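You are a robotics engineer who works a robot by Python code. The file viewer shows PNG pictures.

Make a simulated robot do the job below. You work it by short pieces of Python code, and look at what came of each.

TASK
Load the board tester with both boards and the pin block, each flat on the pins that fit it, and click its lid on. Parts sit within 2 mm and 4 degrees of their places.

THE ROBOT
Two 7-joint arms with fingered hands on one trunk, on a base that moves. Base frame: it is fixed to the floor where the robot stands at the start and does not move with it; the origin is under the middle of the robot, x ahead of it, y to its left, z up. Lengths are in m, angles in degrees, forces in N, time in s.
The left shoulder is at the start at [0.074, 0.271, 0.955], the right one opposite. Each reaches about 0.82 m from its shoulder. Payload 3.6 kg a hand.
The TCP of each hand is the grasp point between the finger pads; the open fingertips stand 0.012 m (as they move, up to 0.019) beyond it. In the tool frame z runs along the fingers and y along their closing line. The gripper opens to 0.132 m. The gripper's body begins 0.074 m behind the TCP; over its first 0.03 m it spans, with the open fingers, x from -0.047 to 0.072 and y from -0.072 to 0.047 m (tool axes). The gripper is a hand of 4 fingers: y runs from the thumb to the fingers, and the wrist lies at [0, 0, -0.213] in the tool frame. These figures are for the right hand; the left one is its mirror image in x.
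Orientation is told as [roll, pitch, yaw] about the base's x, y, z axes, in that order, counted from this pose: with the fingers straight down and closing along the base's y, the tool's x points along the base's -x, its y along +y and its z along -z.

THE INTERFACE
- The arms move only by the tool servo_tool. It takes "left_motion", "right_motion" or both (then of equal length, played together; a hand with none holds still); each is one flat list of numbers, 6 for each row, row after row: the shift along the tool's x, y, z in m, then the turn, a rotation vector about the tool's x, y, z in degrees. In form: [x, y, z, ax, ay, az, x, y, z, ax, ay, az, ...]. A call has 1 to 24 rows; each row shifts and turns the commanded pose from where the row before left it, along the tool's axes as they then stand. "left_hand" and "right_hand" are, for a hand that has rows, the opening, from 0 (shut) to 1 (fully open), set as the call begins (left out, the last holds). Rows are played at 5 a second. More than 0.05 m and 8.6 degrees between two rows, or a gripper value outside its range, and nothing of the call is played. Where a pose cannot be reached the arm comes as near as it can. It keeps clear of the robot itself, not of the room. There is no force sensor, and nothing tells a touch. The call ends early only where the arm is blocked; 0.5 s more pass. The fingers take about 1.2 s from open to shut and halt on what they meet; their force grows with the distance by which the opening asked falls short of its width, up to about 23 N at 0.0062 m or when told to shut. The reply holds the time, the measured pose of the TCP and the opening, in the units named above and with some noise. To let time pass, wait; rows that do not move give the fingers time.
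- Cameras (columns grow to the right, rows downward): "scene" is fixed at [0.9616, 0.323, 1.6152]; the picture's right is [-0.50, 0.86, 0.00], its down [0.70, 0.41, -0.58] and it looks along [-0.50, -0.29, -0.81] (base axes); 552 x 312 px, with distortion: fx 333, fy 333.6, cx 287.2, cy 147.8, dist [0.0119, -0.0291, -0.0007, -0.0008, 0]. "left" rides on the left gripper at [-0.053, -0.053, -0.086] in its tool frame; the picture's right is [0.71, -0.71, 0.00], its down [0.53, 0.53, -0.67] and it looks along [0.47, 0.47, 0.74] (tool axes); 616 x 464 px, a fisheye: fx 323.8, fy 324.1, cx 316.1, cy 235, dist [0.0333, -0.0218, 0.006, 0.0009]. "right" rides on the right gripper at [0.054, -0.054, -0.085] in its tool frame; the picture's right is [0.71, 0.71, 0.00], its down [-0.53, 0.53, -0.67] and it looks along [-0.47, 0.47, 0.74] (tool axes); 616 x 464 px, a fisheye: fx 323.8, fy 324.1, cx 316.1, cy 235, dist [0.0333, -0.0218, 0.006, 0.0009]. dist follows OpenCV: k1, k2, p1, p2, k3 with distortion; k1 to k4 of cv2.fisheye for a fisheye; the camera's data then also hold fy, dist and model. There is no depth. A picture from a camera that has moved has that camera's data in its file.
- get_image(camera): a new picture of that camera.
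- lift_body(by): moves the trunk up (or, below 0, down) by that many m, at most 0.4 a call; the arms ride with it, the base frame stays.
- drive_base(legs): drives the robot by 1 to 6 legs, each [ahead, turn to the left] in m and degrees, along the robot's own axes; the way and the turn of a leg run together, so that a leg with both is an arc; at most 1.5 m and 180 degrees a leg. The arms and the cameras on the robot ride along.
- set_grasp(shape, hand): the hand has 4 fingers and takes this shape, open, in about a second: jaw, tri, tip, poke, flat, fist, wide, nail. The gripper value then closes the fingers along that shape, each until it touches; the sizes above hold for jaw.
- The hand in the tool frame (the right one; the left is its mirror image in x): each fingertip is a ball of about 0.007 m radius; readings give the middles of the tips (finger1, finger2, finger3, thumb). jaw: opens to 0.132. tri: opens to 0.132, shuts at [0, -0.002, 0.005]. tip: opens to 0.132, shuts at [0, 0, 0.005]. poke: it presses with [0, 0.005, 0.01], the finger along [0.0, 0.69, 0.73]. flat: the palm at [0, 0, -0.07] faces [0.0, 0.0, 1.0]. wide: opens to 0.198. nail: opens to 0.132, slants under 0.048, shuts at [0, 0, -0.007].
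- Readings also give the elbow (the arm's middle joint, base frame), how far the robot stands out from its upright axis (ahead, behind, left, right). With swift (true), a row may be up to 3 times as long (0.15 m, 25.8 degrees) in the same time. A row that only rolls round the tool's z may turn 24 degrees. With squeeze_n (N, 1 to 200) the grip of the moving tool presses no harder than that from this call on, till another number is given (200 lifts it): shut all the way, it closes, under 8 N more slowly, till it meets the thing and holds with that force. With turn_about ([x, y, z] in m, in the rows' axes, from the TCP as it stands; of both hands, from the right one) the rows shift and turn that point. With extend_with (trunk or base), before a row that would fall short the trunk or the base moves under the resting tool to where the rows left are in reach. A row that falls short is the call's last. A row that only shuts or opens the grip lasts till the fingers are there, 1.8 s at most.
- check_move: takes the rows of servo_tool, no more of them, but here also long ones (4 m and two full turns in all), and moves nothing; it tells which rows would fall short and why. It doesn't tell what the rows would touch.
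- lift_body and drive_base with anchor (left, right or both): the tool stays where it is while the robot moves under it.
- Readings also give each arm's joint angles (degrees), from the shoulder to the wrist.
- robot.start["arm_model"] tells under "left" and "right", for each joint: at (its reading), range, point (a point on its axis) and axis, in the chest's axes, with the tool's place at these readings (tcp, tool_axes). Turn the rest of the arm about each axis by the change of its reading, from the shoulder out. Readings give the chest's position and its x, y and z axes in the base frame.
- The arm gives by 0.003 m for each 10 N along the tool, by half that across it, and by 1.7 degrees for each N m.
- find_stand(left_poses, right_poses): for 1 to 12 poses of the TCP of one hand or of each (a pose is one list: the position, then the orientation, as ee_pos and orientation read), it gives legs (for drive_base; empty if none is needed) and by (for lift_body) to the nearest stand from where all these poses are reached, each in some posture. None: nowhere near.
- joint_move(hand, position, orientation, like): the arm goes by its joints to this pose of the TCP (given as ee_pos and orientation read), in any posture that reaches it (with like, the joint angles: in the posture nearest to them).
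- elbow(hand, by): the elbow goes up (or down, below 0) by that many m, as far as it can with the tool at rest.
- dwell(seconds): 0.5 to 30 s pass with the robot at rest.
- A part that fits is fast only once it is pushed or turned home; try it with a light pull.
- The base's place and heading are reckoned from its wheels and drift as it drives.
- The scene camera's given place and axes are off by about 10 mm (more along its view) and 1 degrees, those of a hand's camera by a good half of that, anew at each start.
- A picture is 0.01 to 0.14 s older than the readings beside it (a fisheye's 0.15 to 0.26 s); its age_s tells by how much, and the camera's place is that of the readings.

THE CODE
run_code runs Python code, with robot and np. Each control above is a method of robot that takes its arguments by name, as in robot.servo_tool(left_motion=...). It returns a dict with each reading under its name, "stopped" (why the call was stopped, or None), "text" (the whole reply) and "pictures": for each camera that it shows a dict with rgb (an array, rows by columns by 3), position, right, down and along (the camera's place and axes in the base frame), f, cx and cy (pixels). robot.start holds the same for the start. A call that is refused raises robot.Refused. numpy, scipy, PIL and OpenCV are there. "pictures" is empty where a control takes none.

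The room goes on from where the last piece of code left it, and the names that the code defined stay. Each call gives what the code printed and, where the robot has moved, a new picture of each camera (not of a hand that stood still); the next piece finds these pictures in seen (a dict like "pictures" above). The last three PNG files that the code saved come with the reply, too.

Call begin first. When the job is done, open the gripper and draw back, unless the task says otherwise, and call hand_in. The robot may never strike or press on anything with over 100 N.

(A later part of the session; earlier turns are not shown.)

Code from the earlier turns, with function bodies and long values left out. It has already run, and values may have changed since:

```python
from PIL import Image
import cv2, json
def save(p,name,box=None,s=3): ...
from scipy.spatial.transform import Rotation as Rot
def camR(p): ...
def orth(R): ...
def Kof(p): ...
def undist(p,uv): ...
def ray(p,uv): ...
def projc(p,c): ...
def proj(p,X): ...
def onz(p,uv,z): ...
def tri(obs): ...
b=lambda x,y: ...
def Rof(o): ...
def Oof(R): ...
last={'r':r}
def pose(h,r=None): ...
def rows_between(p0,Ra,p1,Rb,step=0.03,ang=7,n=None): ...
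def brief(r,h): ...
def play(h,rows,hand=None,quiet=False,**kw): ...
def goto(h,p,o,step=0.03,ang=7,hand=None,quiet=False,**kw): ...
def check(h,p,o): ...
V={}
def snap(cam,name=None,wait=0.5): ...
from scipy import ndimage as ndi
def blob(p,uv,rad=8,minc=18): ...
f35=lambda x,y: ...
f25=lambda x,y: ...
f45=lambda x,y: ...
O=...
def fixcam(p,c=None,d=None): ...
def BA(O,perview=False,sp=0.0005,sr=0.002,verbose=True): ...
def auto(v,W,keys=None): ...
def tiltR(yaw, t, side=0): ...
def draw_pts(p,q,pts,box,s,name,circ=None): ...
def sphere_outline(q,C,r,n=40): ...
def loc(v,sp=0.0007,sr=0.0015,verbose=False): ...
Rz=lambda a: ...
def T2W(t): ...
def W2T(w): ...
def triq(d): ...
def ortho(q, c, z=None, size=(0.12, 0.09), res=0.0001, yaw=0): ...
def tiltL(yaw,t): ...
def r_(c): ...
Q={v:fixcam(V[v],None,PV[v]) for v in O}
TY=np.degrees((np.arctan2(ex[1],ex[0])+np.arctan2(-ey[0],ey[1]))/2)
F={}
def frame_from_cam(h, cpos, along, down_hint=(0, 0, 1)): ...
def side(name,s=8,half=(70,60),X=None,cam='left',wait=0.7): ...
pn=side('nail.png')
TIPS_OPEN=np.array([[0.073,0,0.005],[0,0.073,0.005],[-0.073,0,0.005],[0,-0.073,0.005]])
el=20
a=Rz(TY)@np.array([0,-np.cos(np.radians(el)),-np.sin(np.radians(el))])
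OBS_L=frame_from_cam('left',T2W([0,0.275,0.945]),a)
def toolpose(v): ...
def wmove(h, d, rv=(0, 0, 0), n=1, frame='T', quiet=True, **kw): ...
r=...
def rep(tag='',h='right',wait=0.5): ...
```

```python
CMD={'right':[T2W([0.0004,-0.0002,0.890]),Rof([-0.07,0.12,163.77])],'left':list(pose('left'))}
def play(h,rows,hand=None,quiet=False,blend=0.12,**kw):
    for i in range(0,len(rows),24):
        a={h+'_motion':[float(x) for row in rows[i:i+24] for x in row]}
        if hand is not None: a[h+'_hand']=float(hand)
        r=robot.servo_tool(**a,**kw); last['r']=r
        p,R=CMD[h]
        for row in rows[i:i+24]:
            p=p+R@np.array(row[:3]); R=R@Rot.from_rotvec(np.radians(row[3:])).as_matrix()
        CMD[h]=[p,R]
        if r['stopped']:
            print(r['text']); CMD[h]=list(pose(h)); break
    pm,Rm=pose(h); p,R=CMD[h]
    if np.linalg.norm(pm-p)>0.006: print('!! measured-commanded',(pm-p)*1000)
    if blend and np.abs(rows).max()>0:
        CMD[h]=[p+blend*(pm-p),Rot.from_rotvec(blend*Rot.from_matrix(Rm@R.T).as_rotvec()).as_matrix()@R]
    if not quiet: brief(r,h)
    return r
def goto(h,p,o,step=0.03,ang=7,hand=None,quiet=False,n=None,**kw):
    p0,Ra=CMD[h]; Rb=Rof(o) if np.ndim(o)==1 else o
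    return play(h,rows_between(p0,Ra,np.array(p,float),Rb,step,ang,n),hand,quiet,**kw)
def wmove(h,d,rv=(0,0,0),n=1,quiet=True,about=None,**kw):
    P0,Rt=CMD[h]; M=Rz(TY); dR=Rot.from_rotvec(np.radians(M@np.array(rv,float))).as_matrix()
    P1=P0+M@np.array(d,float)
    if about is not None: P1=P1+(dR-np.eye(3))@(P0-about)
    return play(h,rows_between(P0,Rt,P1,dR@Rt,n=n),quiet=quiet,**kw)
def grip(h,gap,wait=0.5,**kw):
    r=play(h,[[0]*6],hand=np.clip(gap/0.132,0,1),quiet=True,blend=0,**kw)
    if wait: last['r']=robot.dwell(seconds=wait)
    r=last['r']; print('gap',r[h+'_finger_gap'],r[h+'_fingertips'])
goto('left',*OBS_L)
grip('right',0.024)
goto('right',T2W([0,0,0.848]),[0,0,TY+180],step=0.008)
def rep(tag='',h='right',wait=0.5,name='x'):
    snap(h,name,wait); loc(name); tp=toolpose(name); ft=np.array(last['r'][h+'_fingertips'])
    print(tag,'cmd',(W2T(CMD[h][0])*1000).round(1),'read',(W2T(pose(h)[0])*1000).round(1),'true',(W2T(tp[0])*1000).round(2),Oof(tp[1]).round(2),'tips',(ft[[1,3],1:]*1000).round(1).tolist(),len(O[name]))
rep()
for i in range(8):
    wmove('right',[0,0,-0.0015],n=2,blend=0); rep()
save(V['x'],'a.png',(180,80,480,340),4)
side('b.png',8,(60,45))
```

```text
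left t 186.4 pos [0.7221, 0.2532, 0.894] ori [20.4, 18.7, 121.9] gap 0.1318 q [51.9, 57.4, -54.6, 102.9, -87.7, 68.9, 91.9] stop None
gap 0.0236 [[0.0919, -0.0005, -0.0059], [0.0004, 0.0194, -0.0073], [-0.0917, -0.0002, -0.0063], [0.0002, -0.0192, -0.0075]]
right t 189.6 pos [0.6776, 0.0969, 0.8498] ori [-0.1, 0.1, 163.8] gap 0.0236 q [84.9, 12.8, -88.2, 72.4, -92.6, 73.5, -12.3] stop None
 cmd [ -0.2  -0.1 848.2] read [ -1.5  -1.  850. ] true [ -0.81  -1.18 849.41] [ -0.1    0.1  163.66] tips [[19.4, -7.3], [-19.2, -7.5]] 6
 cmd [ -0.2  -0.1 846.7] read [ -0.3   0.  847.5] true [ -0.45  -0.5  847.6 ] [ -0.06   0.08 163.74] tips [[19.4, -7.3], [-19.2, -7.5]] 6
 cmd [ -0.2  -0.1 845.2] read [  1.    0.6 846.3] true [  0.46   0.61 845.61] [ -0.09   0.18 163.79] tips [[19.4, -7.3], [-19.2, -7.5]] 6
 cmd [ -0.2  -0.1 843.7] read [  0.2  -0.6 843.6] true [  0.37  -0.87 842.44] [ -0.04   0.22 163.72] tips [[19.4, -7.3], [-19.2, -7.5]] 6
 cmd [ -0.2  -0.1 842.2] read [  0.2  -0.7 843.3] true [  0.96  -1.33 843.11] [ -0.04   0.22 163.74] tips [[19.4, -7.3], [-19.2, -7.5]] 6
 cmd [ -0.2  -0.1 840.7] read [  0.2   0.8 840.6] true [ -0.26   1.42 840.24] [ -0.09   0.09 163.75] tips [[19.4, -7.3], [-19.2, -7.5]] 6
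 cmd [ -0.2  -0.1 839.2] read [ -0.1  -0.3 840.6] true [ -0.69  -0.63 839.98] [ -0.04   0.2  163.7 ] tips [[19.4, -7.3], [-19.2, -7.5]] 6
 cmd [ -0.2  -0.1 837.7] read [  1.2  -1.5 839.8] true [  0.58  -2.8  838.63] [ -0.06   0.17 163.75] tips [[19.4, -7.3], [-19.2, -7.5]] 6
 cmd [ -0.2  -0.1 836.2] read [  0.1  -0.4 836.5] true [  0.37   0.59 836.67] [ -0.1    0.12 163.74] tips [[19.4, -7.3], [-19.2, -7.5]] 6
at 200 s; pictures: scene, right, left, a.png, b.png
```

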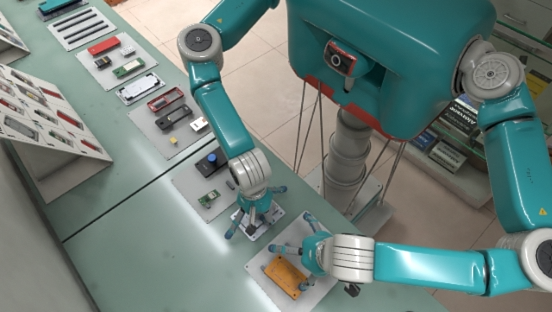

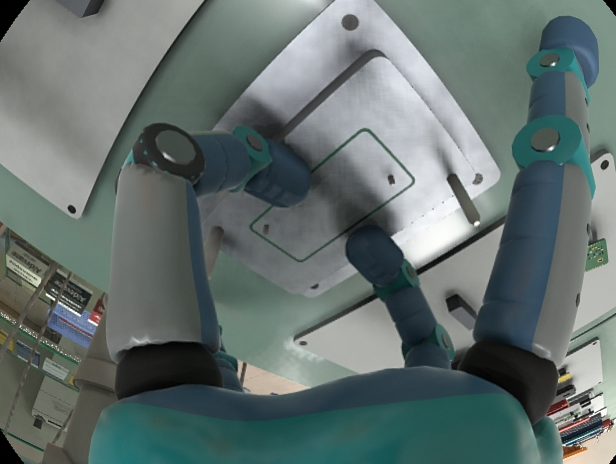

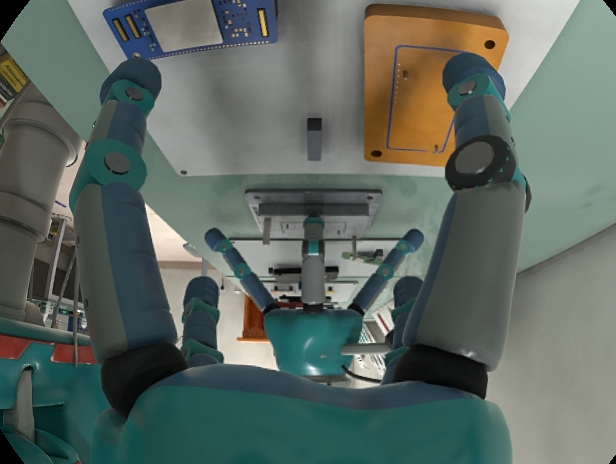

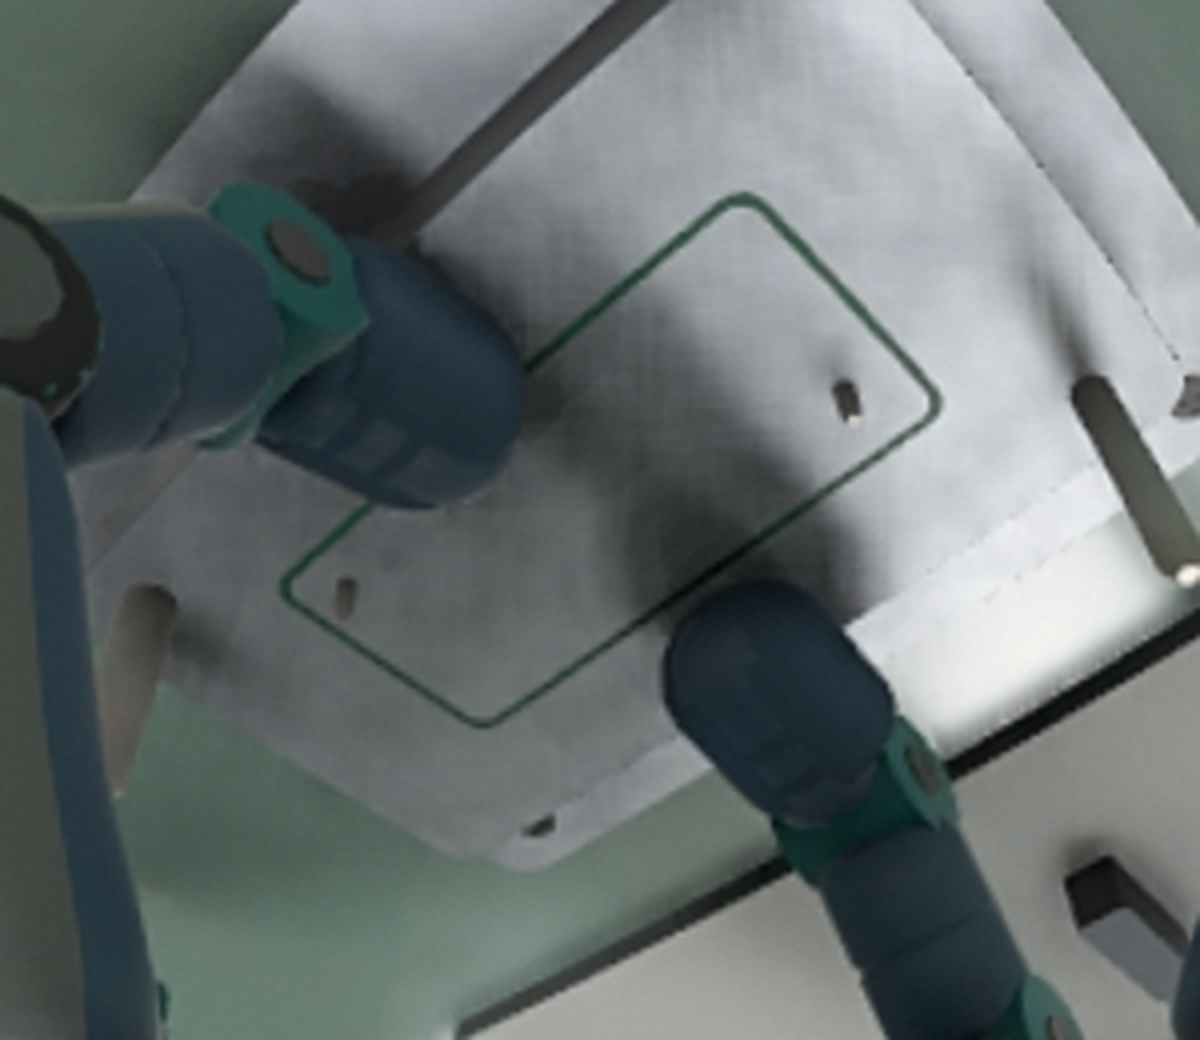

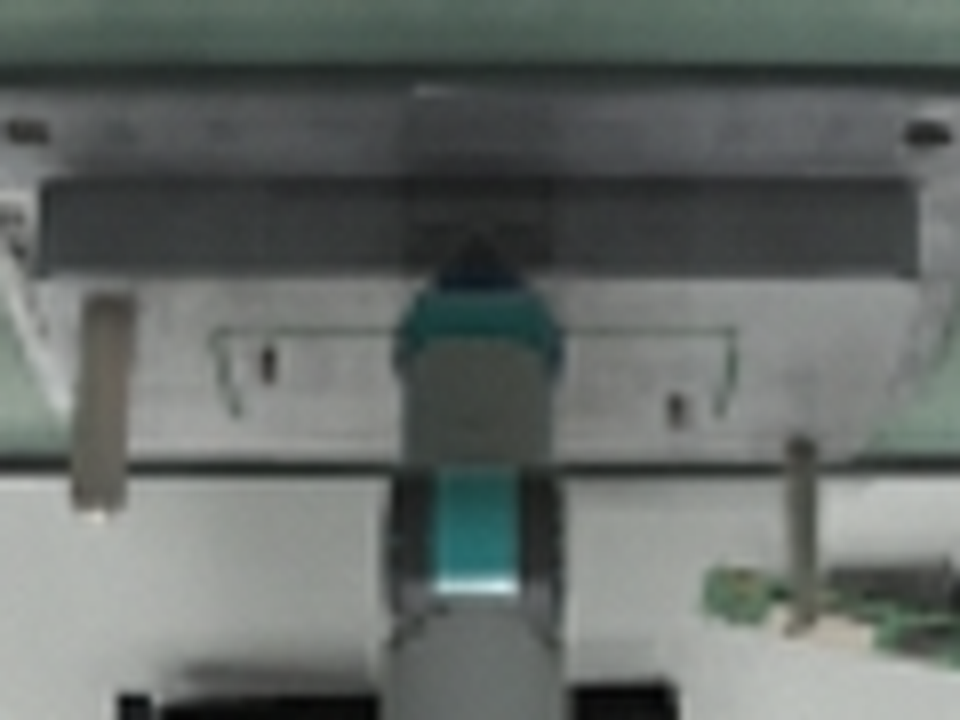

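```python
for i in range(4):
    wmove('right',[0,0,-0.001],n=2,blend=0); rep()
    ft=np.array(last['r']['right_fingertips'])
    if min(ft[1,2],ft[3,2])<-0.0088: break
wmove('right',[0,0,0.012],n=3,blend=0); rep()
```

```text
cmd [ -0.2  -0.1 835.2] read [  0.1  -0.4 836.5] true [  0.43   0.6  836.75] [ -0.11   0.12 163.74] tips [[19.4, -7.3], [-19.2, -7.5]] 6
 cmd [ -0.2  -0.1 834.2] read [  1.4   0.2 834.4] true [  1.33  -0.39 832.8 ] [ -0.04   0.16 163.7 ] tips [[19.4, -7.3], [-18.8, -8.4]] 6
 cmd [ -0.2  -0.1 833.2] read [  0.9   0.  834.5] true [  0.84  -0.79 832.58] [ -0.01   0.26 163.7 ] tips [[18.6, -6.8], [-18.8, -8.4]] 6
 cmd [ -0.2  -0.1 832.2] read [  0.8   0.1 834.6] true [  0.84  -0.59 832.91] [ -0.02   0.25 163.7 ] tips [[18.6, -6.8], [-18.8, -8.4]] 6
 cmd [ -0.2  -0.1 844.2] read [  0.7  -0.4 844.9] true [  0.35  -0.61 845.27] [ -0.06   0.2  163.8 ] tips [[18.5, -7.7], [-18.8, -8.4]] 6
at 206 s; pictures: scene, right
```

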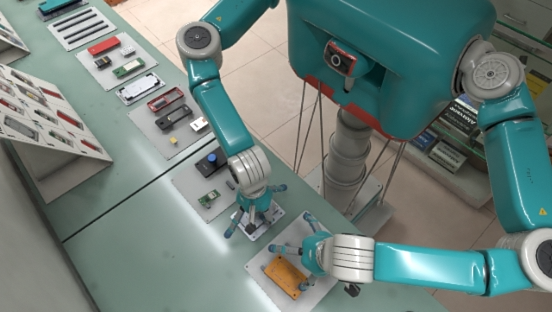

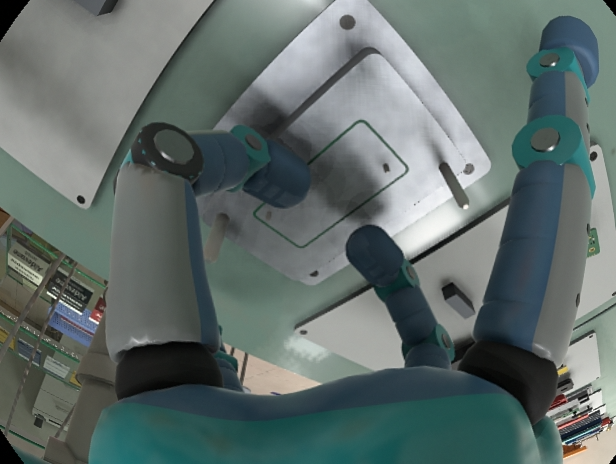

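```python
V['pn']=pn; q=loc('pn',verbose=True)
P0,Rr=pose('right',pn['prev']); ft=np.array(pn['prev']['right_fingertips']); print(ft)
pts=np.vstack([sphere_outline(q,P0+Rr@t,0.007) for t in ft]+[P0+ft@Rr.T])
uv=proj(q,P0)[0].astype(int)
draw_pts(pn,q,pts,(uv[0]-50,uv[1]-20,uv[0]+70,uv[1]+50),12,'a.png')
p=V['x']; q=Q['x']; P0,Rr=toolpose('x'); ft=np.array(p['prev']['right_fingertips'])
pts=np.vstack([sphere_outline(q,P0+Rr@t,0.007) for t in ft]+[P0+ft@Rr.T])
draw_pts(p,q,pts,(200,100,460,320),5,'b.png')
```

```text
pn ['D', 'R1', 'R2', 'R3', 'R4'] d [ 0.0342  0.6361 -0.3238] [-0.0569  0.0455  0.1385] res 0.13110351489063987
[[ 0.0911  0.0003 -0.0047]
 [ 0.0003  0.0193 -0.0071]
 [-0.0907  0.0001 -0.0055]
 [ 0.0001 -0.0184 -0.0074]]
at 206 s; pictures: a.png, b.png
```

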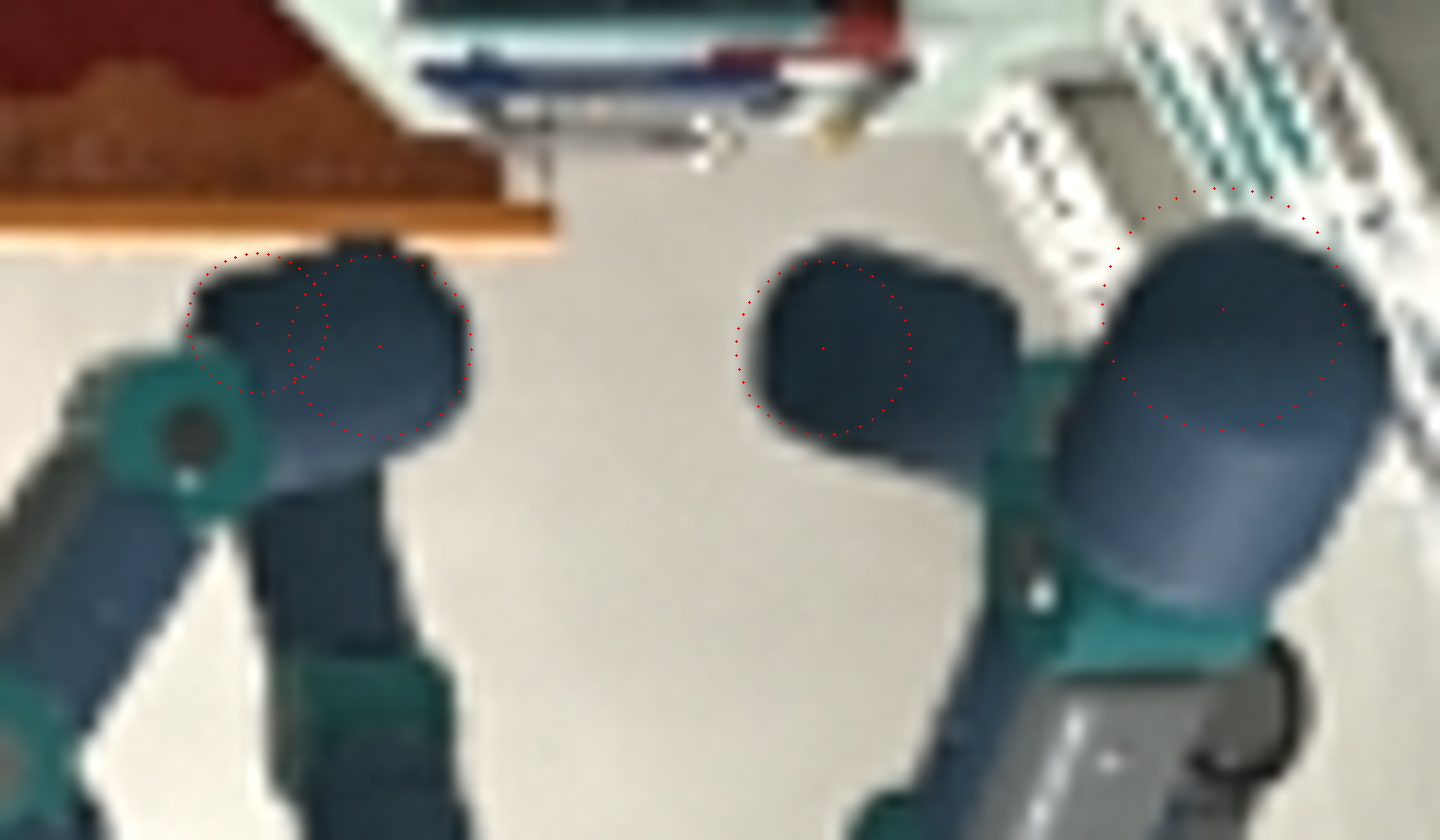

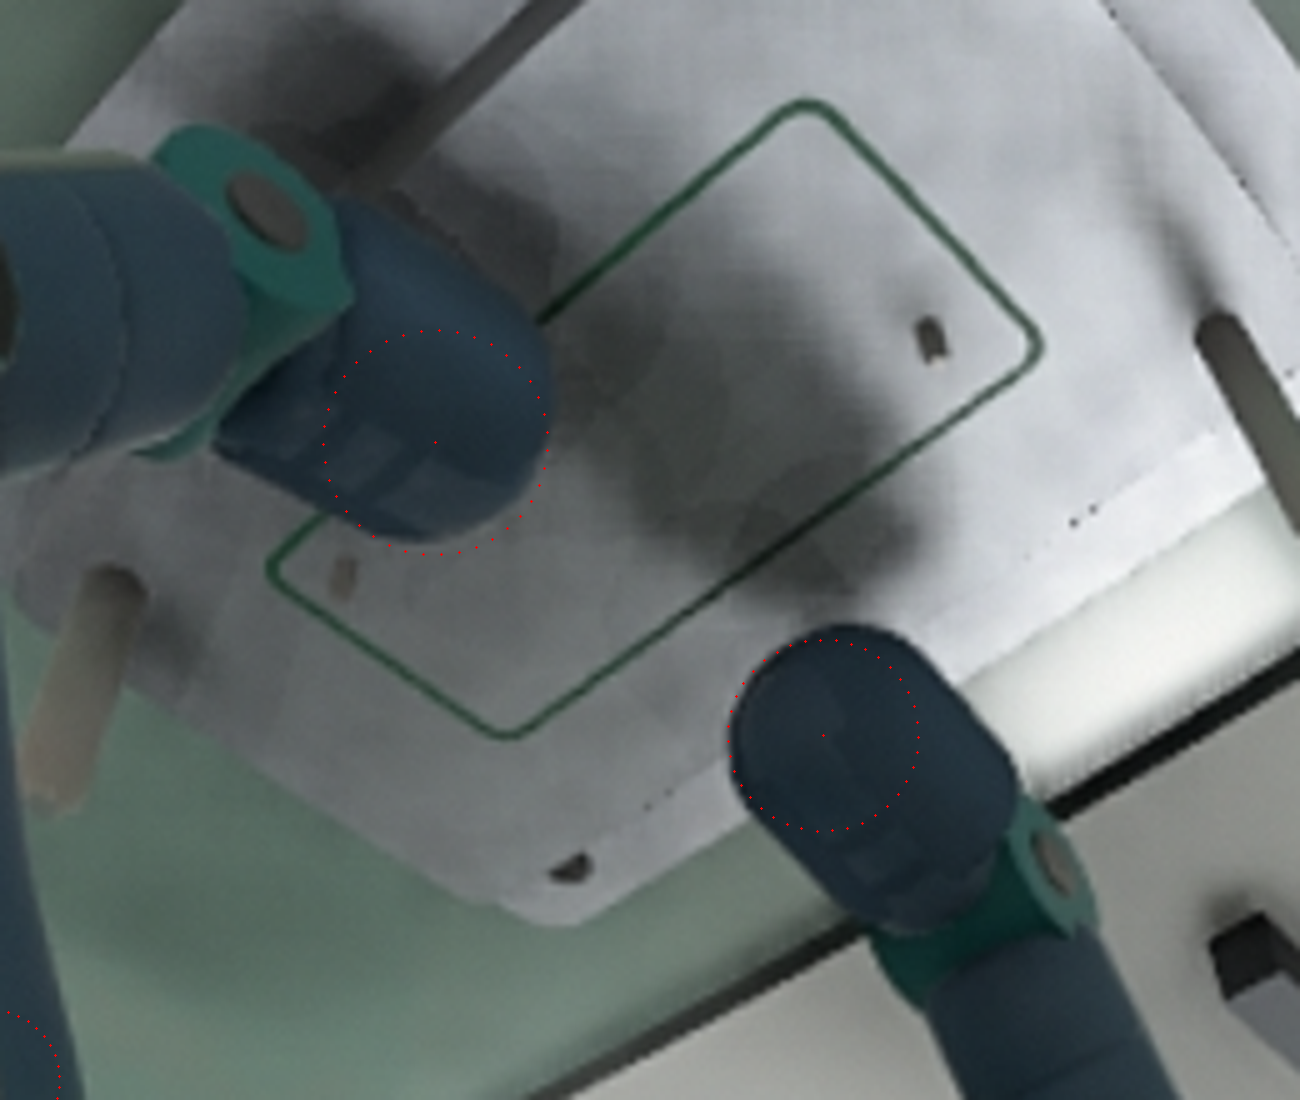

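```python
goto('right',T2W([0,0,0.885]),[0,0,TY+180],step=0.015)
for n,d in {'bar near-left top':{'g1':f35(761,786),'g2':f35(1070,452),'g0':f35(238,596)},'bar near-right top':{'g1':f35(899,689),'g2':f35(1028,262),'g0':f35(372,699)},
 'bar2 left top':{'g1':f35(409,479),'g2':f35(560,620),'g0':f35(592,247)},'bar base':{'g0':f35(275,546),'t6':f35(718,862)},'bench spot':{'g2':f35(372,720),'g1':f35(150,325)}}.items():
    X,e=triq(d); print(n,W2T(X),e)
# green board frame
def rigid(A,B):
    A=np.array(A);B=np.array(B); ca,cb=A.mean(0),B.mean(0); R=Rot.align_vectors(B-cb,A-ca)[0].as_matrix(); return cb-R@ca,R
Gm={'gN':[-0.023,0.009,0],'gF':[0.023,-0.006,0],'g NR':[-0.0272,-0.0122,0],'g NL':[-0.0272,0.0122,0],'g FR':[0.0272,-0.0122,0],'g FL':[0.0272,0.0122,0]}
GP,GR=rigid(list(Gm.values()),[F[k] for k in Gm]); print(W2T(GP),Rot.from_matrix(Rz(-TY)@GR).as_euler('xyz',degrees=True))
ims=[ortho(Q[v],GP,None,(0.064,0.034),0.00007,GR) for v in ('g0','g1','g2')]
Image.fromarray(np.hstack(ims)).save('a.png')
ims=[ortho(Q[v],T2W([0,0,0.8374]),None,(0.064,0.034),0.00007,TY) for v in ('t3','t6','x')]
Image.fromarray(np.hstack(ims)).save('b.png')
```

```text
right t 207.0 pos [0.6799, 0.0956, 0.8863] ori [-0.1, 0.2, 163.8] gap 0.0251 q [88.2, 14.8, -85.9, 75.1, -90.3, 76.4, -11.6] stop None
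bar near-left top [-0.0033 -0.1005  0.8346] [0.0002, 0.0001, 0.0001]
bar near-right top [-0.0034 -0.1299  0.8339] [0.0003, 0.0002, 0.0002]
bar2 left top [ 0.0766 -0.1004  0.8344] [0.0001, 0.0002, 0.0001]
bar base [ 0.0031 -0.1007  0.8251] [0.0001, 0.0001]
bench spot [ 0.1198 -0.0871  0.8211] [0.0002, 0.0002]
[ 0.0627 -0.123   0.8324] [  0.8535 -12.5143  -0.1379]
at 207 s; pictures: scene, right, a.png, b.png
```

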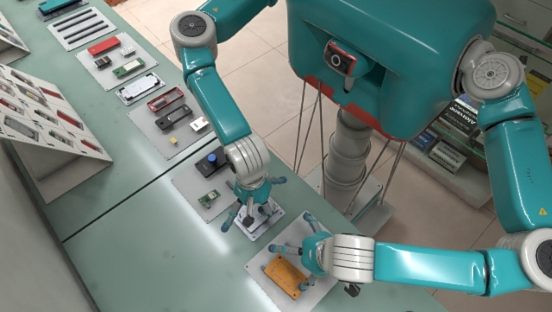

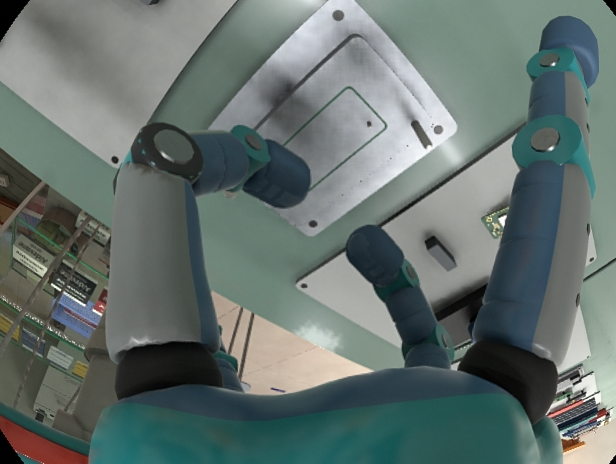

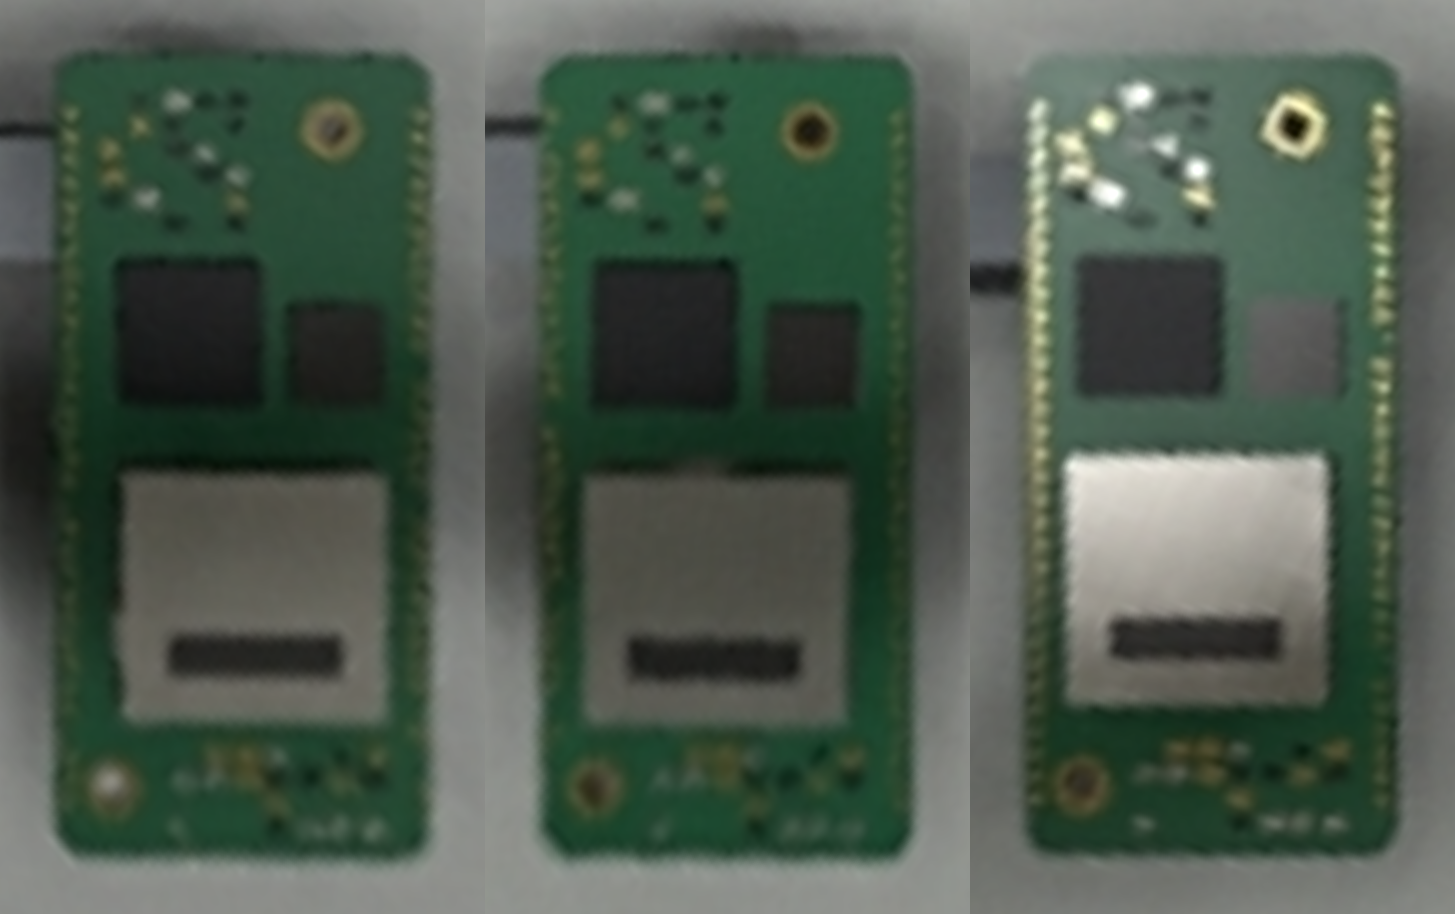

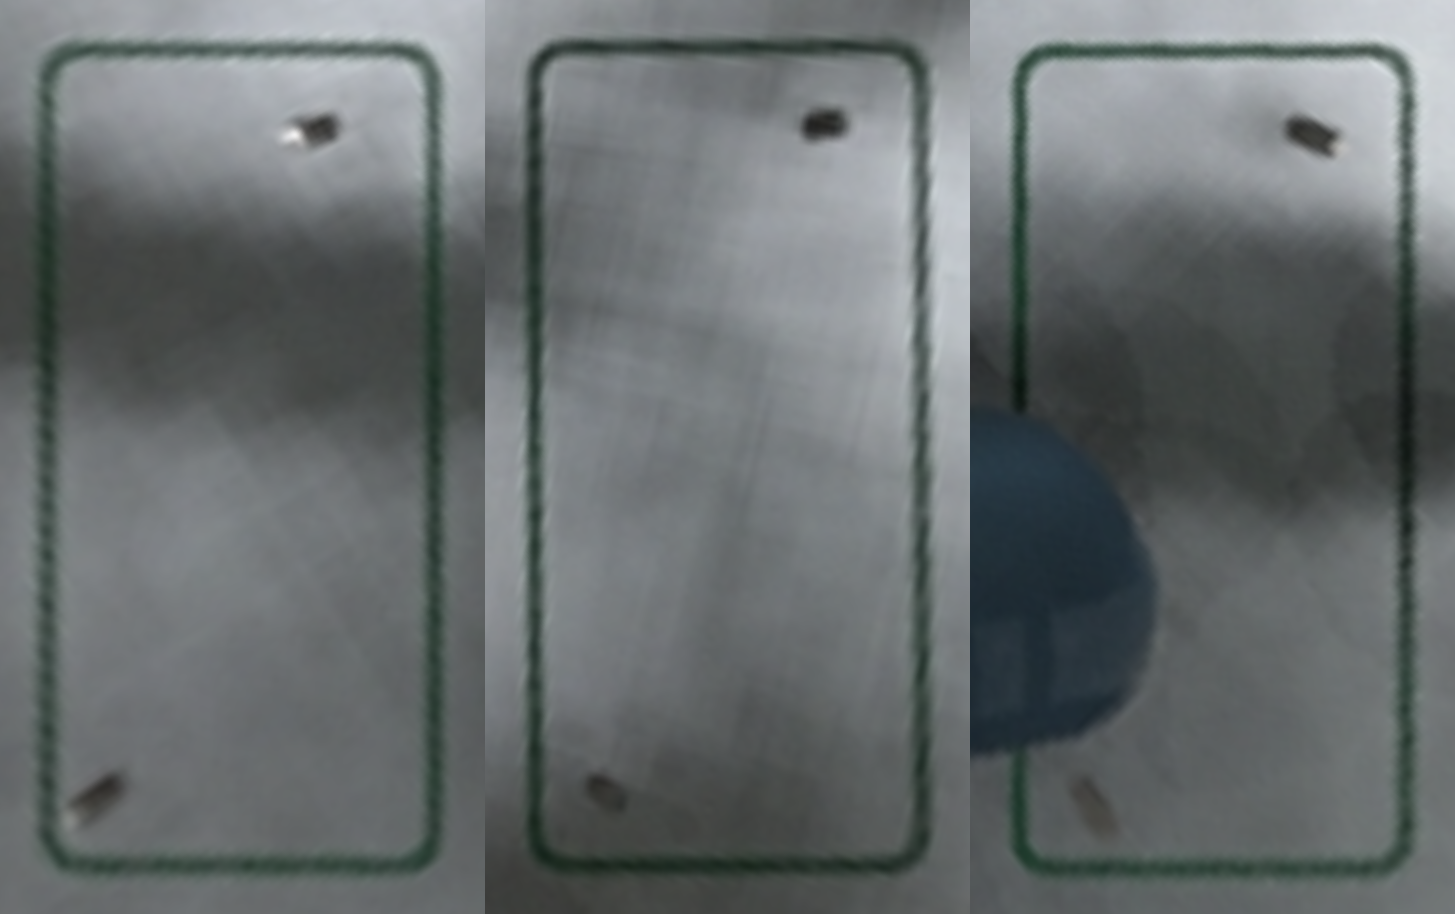

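```python
gy=TY-0.14+180
goto('right',[GP[0],GP[1],0.885],[0,0,gy],hand=0.037/0.132)
goto('right',[GP[0],GP[1],0.842],[0,0,gy],step=0.012)
rep(name='ga'); print(list(O['ga']))
def show(v,name,box=(180,90,480,350),s=4.5): save(V[v],name,box,s)
show('ga','a.png')
```

```text
right t 208.5 pos [0.7071, -0.0373, 0.8868] ori [-0.3, 0.0, 163.2] gap 0.036 q [84.2, 31.2, -85.9, 77.8, -89.3, 75.4, -25.3] stop None
right t 209.7 pos [0.7039, -0.0378, 0.8411] ori [-0.2, 0.0, 163.2] gap 0.036 q [80.4, 28.8, -87.9, 75.1, -92.2, 71.8, -25.9] stop None
 cmd [  62.6 -123.   841.9] read [  61.8 -122.6  841.2] true [  62.31 -121.96  840.57] [ -0.19   0.06 163.24] tips [[24.8, -7.4], [-24.9, -6.8]] 3
['A', 'C', 'R1']
at 210 s; pictures: scene, right, a.png
```

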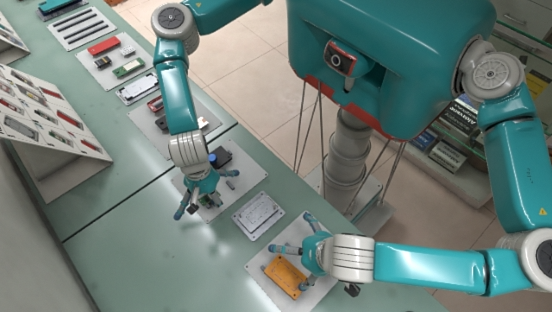

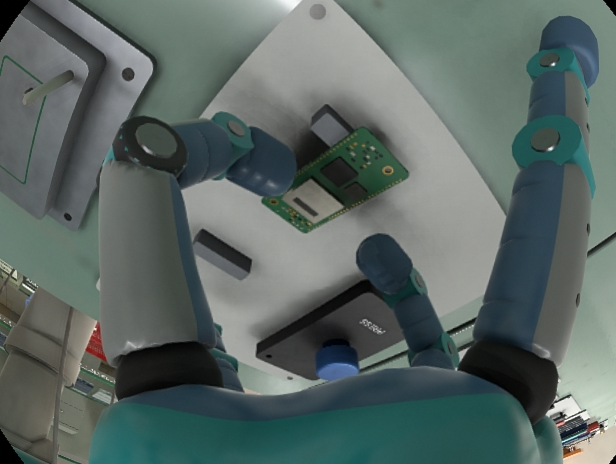

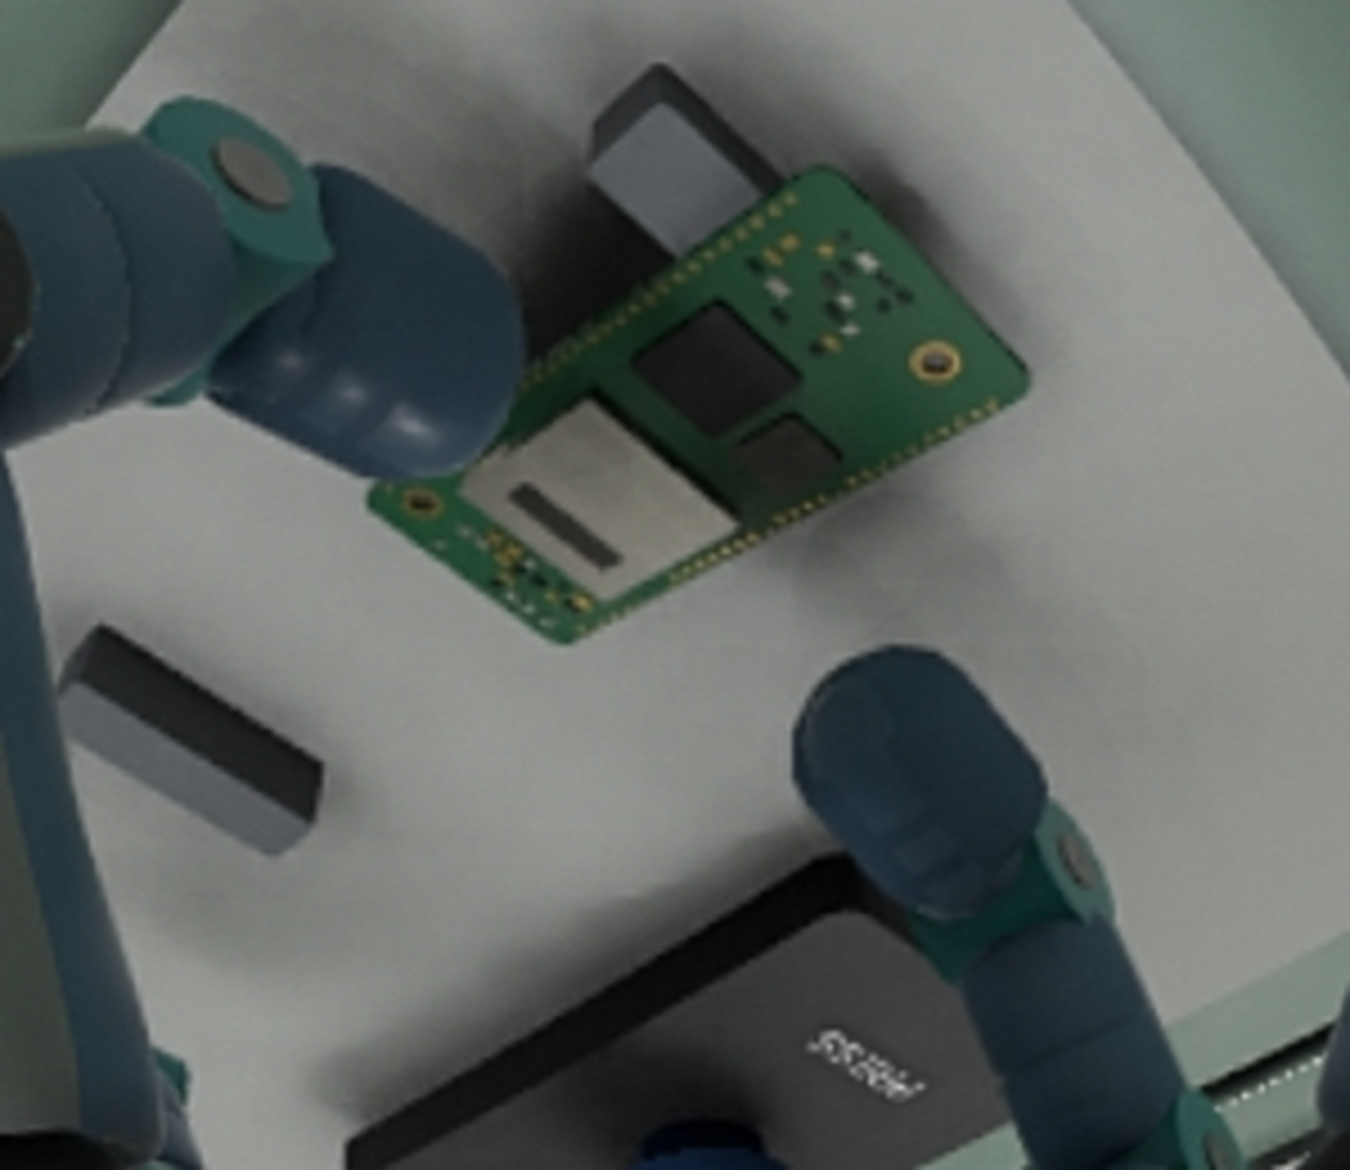

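```python
class Obj:
    def __init__(s,size,hfun=None,mfun=None,res=0.0002):
        H=int(size[0]/res);Wd=int(size[1]/res); s.res=res; s.shape=(H,Wd)
        xs=(H/2-0.5-np.arange(H))*res; ys=(Wd/2-0.5-np.arange(Wd))*res
        s.X,s.Y=np.meshgrid(xs,ys,indexing='ij'); s.Z=hfun(s.X,s.Y) if hfun else 0*s.X
        s.M=mfun(s.X,s.Y) if mfun else np.ones_like(s.X,bool)
        s.P=np.c_[s.X.ravel(),s.Y.ravel(),s.Z.ravel()]
    def uv(s,q,pose): return proj(q,s.P@pose[1].T+pose[0]).astype(np.float32)
    def warp(s,q,pose,img=None):
        uv=s.uv(q,pose); img=q['rgb'].astype(np.float32) if img is None else img
        return ndi_map(img,uv,s.shape)
    def feat(s,q,pose,s1=0.0003,s2=0.0015):
        w=np.log(np.maximum(s.warp(q,pose),0)+12)
        w=np.dstack([w.mean(2),2.0*(w[...,1]-w[...,0]),2.0*(w[...,2]-w[...,1])]).astype(np.float32)
        f=cv2.GaussianBlur(w,(0,0),s1/s.res)-cv2.GaussianBlur(w,(0,0),s2/s.res)
        return np.tanh(f/0.15)
def ndi_map(img,uv,shape):
    return np.dstack([ndi.map_coordinates(img[...,c],[uv[:,1],uv[:,0]],order=1,mode='nearest').reshape(shape) for c in range(img.shape[2])])
def upd(pose,d): return pose[0]+pose[1]@d[:3],pose[1]@Rot.from_rotvec(d[3:]).as_matrix()
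def track(ob,refs,qs,pose,mask=None,scales=((0.0010,0.004),(0.0005,0.002),(0.0003,0.0015)),iters=6,free=range(6),masks=None):
    # refs: one (q,pose) per current view in qs
    M0=ob.M if mask is None else ob.M&mask; free=list(free)
    for s1,s2 in scales:
        T=[ob.feat(*rf,s1,s2) for rf in refs]
        Ms=[M0 if masks is None else M0&masks[i] for i in range(len(qs))]
        def R_(ps): return np.concatenate([(ob.feat(q,ps,s1,s2)-t)[m].ravel() for q,t,m in zip(qs,T,Ms)])
        for it in range(iters):
            e=R_(pose); J=[]
            for k in free:
                d=np.zeros(6); d[k]=s1*0.3 if k<3 else s1*0.3/0.02
                J.append((R_(upd(pose,d))-R_(upd(pose,-d)))/(2*d[k]))
            J=np.array(J).T; w=1/(1+(e/0.35)**2)
            x=-np.linalg.solve(J.T@(J*w[:,None]),J.T@(w*e))*1.3
            d=np.zeros(6); d[free]=x; pose=upd(pose,d)
            if np.abs(d[:3]).max()<1.5e-5 and np.abs(d[3:]).max()<7e-4: break
    return pose,float(np.sqrt((e**2).mean()))
def fmt(ps): return f"{(W2T(ps[0])*1000).round(2)} {Rot.from_matrix(Rz(-TY)@ps[1]).as_euler('xyz',degrees=True).round(2)}"
def inbox(X,Y,x0,x1,y0,y1): return (X>x0/1000)&(X<x1/1000)&(Y>y0/1000)&(Y<y1/1000)
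ims=[ortho(Q[v],GP+GR[:,2]*h,None,(0.064,0.034),0.00007,GR) for v,h in (('ga',0),('g2',0.0018),('ga',0.0018))]
Image.fromarray(np.hstack(ims)).save('a.png')
GO=Obj((0.060,0.030),mfun=lambda X,Y:~inbox(X,Y,-21,16,-11.5,11.5))
for v in ('g1','g2','ga'):
    ps,e=track(GO,[(Q['g0'],(GP,GR))],[Q[v]],(GP,GR),scales=((0.0004,0.002),),free=[0,1,5]); print(v,fmt(ps),e)
```

```text
g1 [  62.66 -122.76  832.43] [  0.82 -12.52   0.04] 0.26559978723526
g2 [  62.87 -122.77  832.48] [  0.79 -12.52   0.17] 0.410845011472702
ga [  62.69 -123.08  832.43] [  0.83 -12.52  -0.04] 0.35214507579803467
at 210 s; pictures: a.png
```

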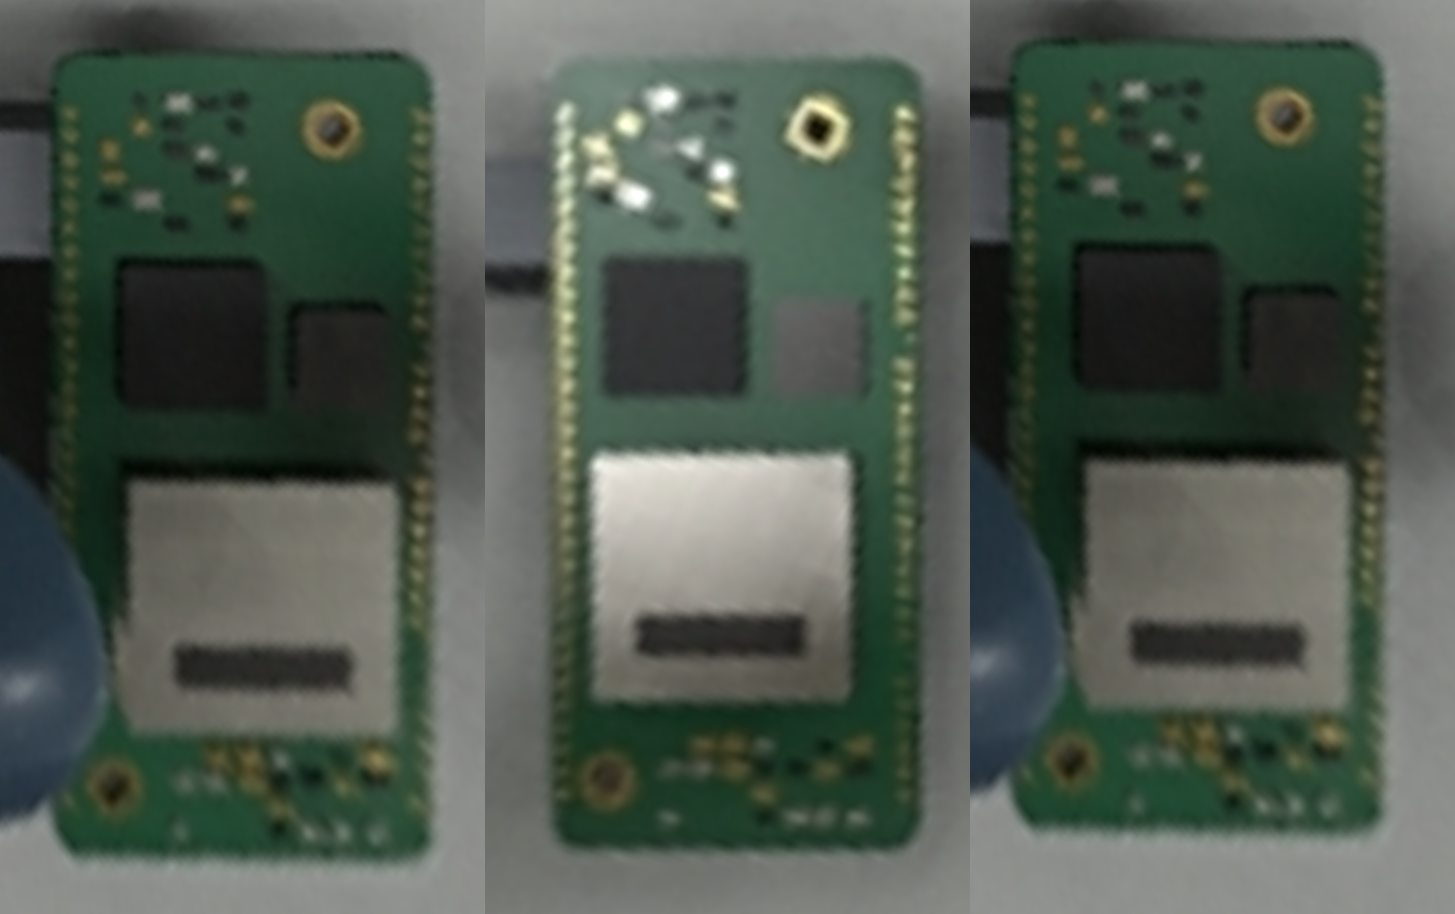

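```python
def gh(X,Y): return 0.002*inbox(X,Y,-17.7,0.3,-9.3,9.2)+0.0007*inbox(X,Y,4,14,-1,9)+0.0007*inbox(X,Y,4,11,-9.5,-3)
GO=Obj((0.058,0.028),hfun=lambda X,Y:cv2.dilate(gh(X,Y),np.ones((5,5))),mfun=lambda X,Y:~inbox(X,Y,-21,12,1,20)&~inbox(X,Y,-9,9,-20,-10))
GREF=(Q['ga'],(GP,GR))
def settle(h,P,R,tol=(0.0005,0.0005,0.0006),tries=12,meas=None,wig=0.0015,verbose=True):
    # land the true TCP near P; bias = true - commanded, averaged
    bias=[]; 
    for i in range(tries):
        snap(h,'x',0.5); loc('x'); tp=toolpose('x') if meas is None else meas()
        e=(tp[0]-P)@Rz(TY); bias.append(tp[0]-CMD[h][0])
        if verbose: print(i,'err',(e*1000).round(2),len(O['x']))
        if (np.abs(e)<tol).all(): return True
        b_=np.sum(bias,0)/(len(bias)+2)
        p0,Ra=CMD[h]; P1=P-b_; mid=(P1+p0)/2+[0,0,wig]
        play(h,rows_between(p0,Ra,mid,R,n=1)+rows_between(mid,R,P1,R,n=2),quiet=True,blend=0)
    return False
Pg=np.array([GP[0],GP[1],0.8285]); Rg=Rof([0,0,gy+0.2])
goto('right',Pg+[0,0,0.001],Rg,step=0.004)
print(settle('right',Pg,Rg,tol=(0.001,0.0006,0.0006)))
rep(name='gb')
ps,e=track(GO,[GREF],[Q['gb']],(GP,GR)); print(fmt(ps),e)
show('gb','a.png')
```

```text
right t 211.5 pos [0.7055, -0.039, 0.8314] ori [-0.1, 0.0, 163.7] gap 0.036 q [79.5, 28.0, -88.3, 73.6, -92.7, 70.9, -27.1] stop None
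0 err [ 0.09 -0.06  3.63] 4
1 err [-0.35 -0.15  0.02] 3
True
 cmd [  62.7 -123.   827.7] read [  62.6 -123.9  829.1] true [  62.38 -123.09  828.66] [ -0.11   0.06 163.75] tips [[24.8, -7.4], [-24.9, -6.8]] 3
[  62.67 -122.78  832.16] [  0.68 -12.43  -0.03] 0.19208653271198273
at 214 s; pictures: scene, right, a.png
```

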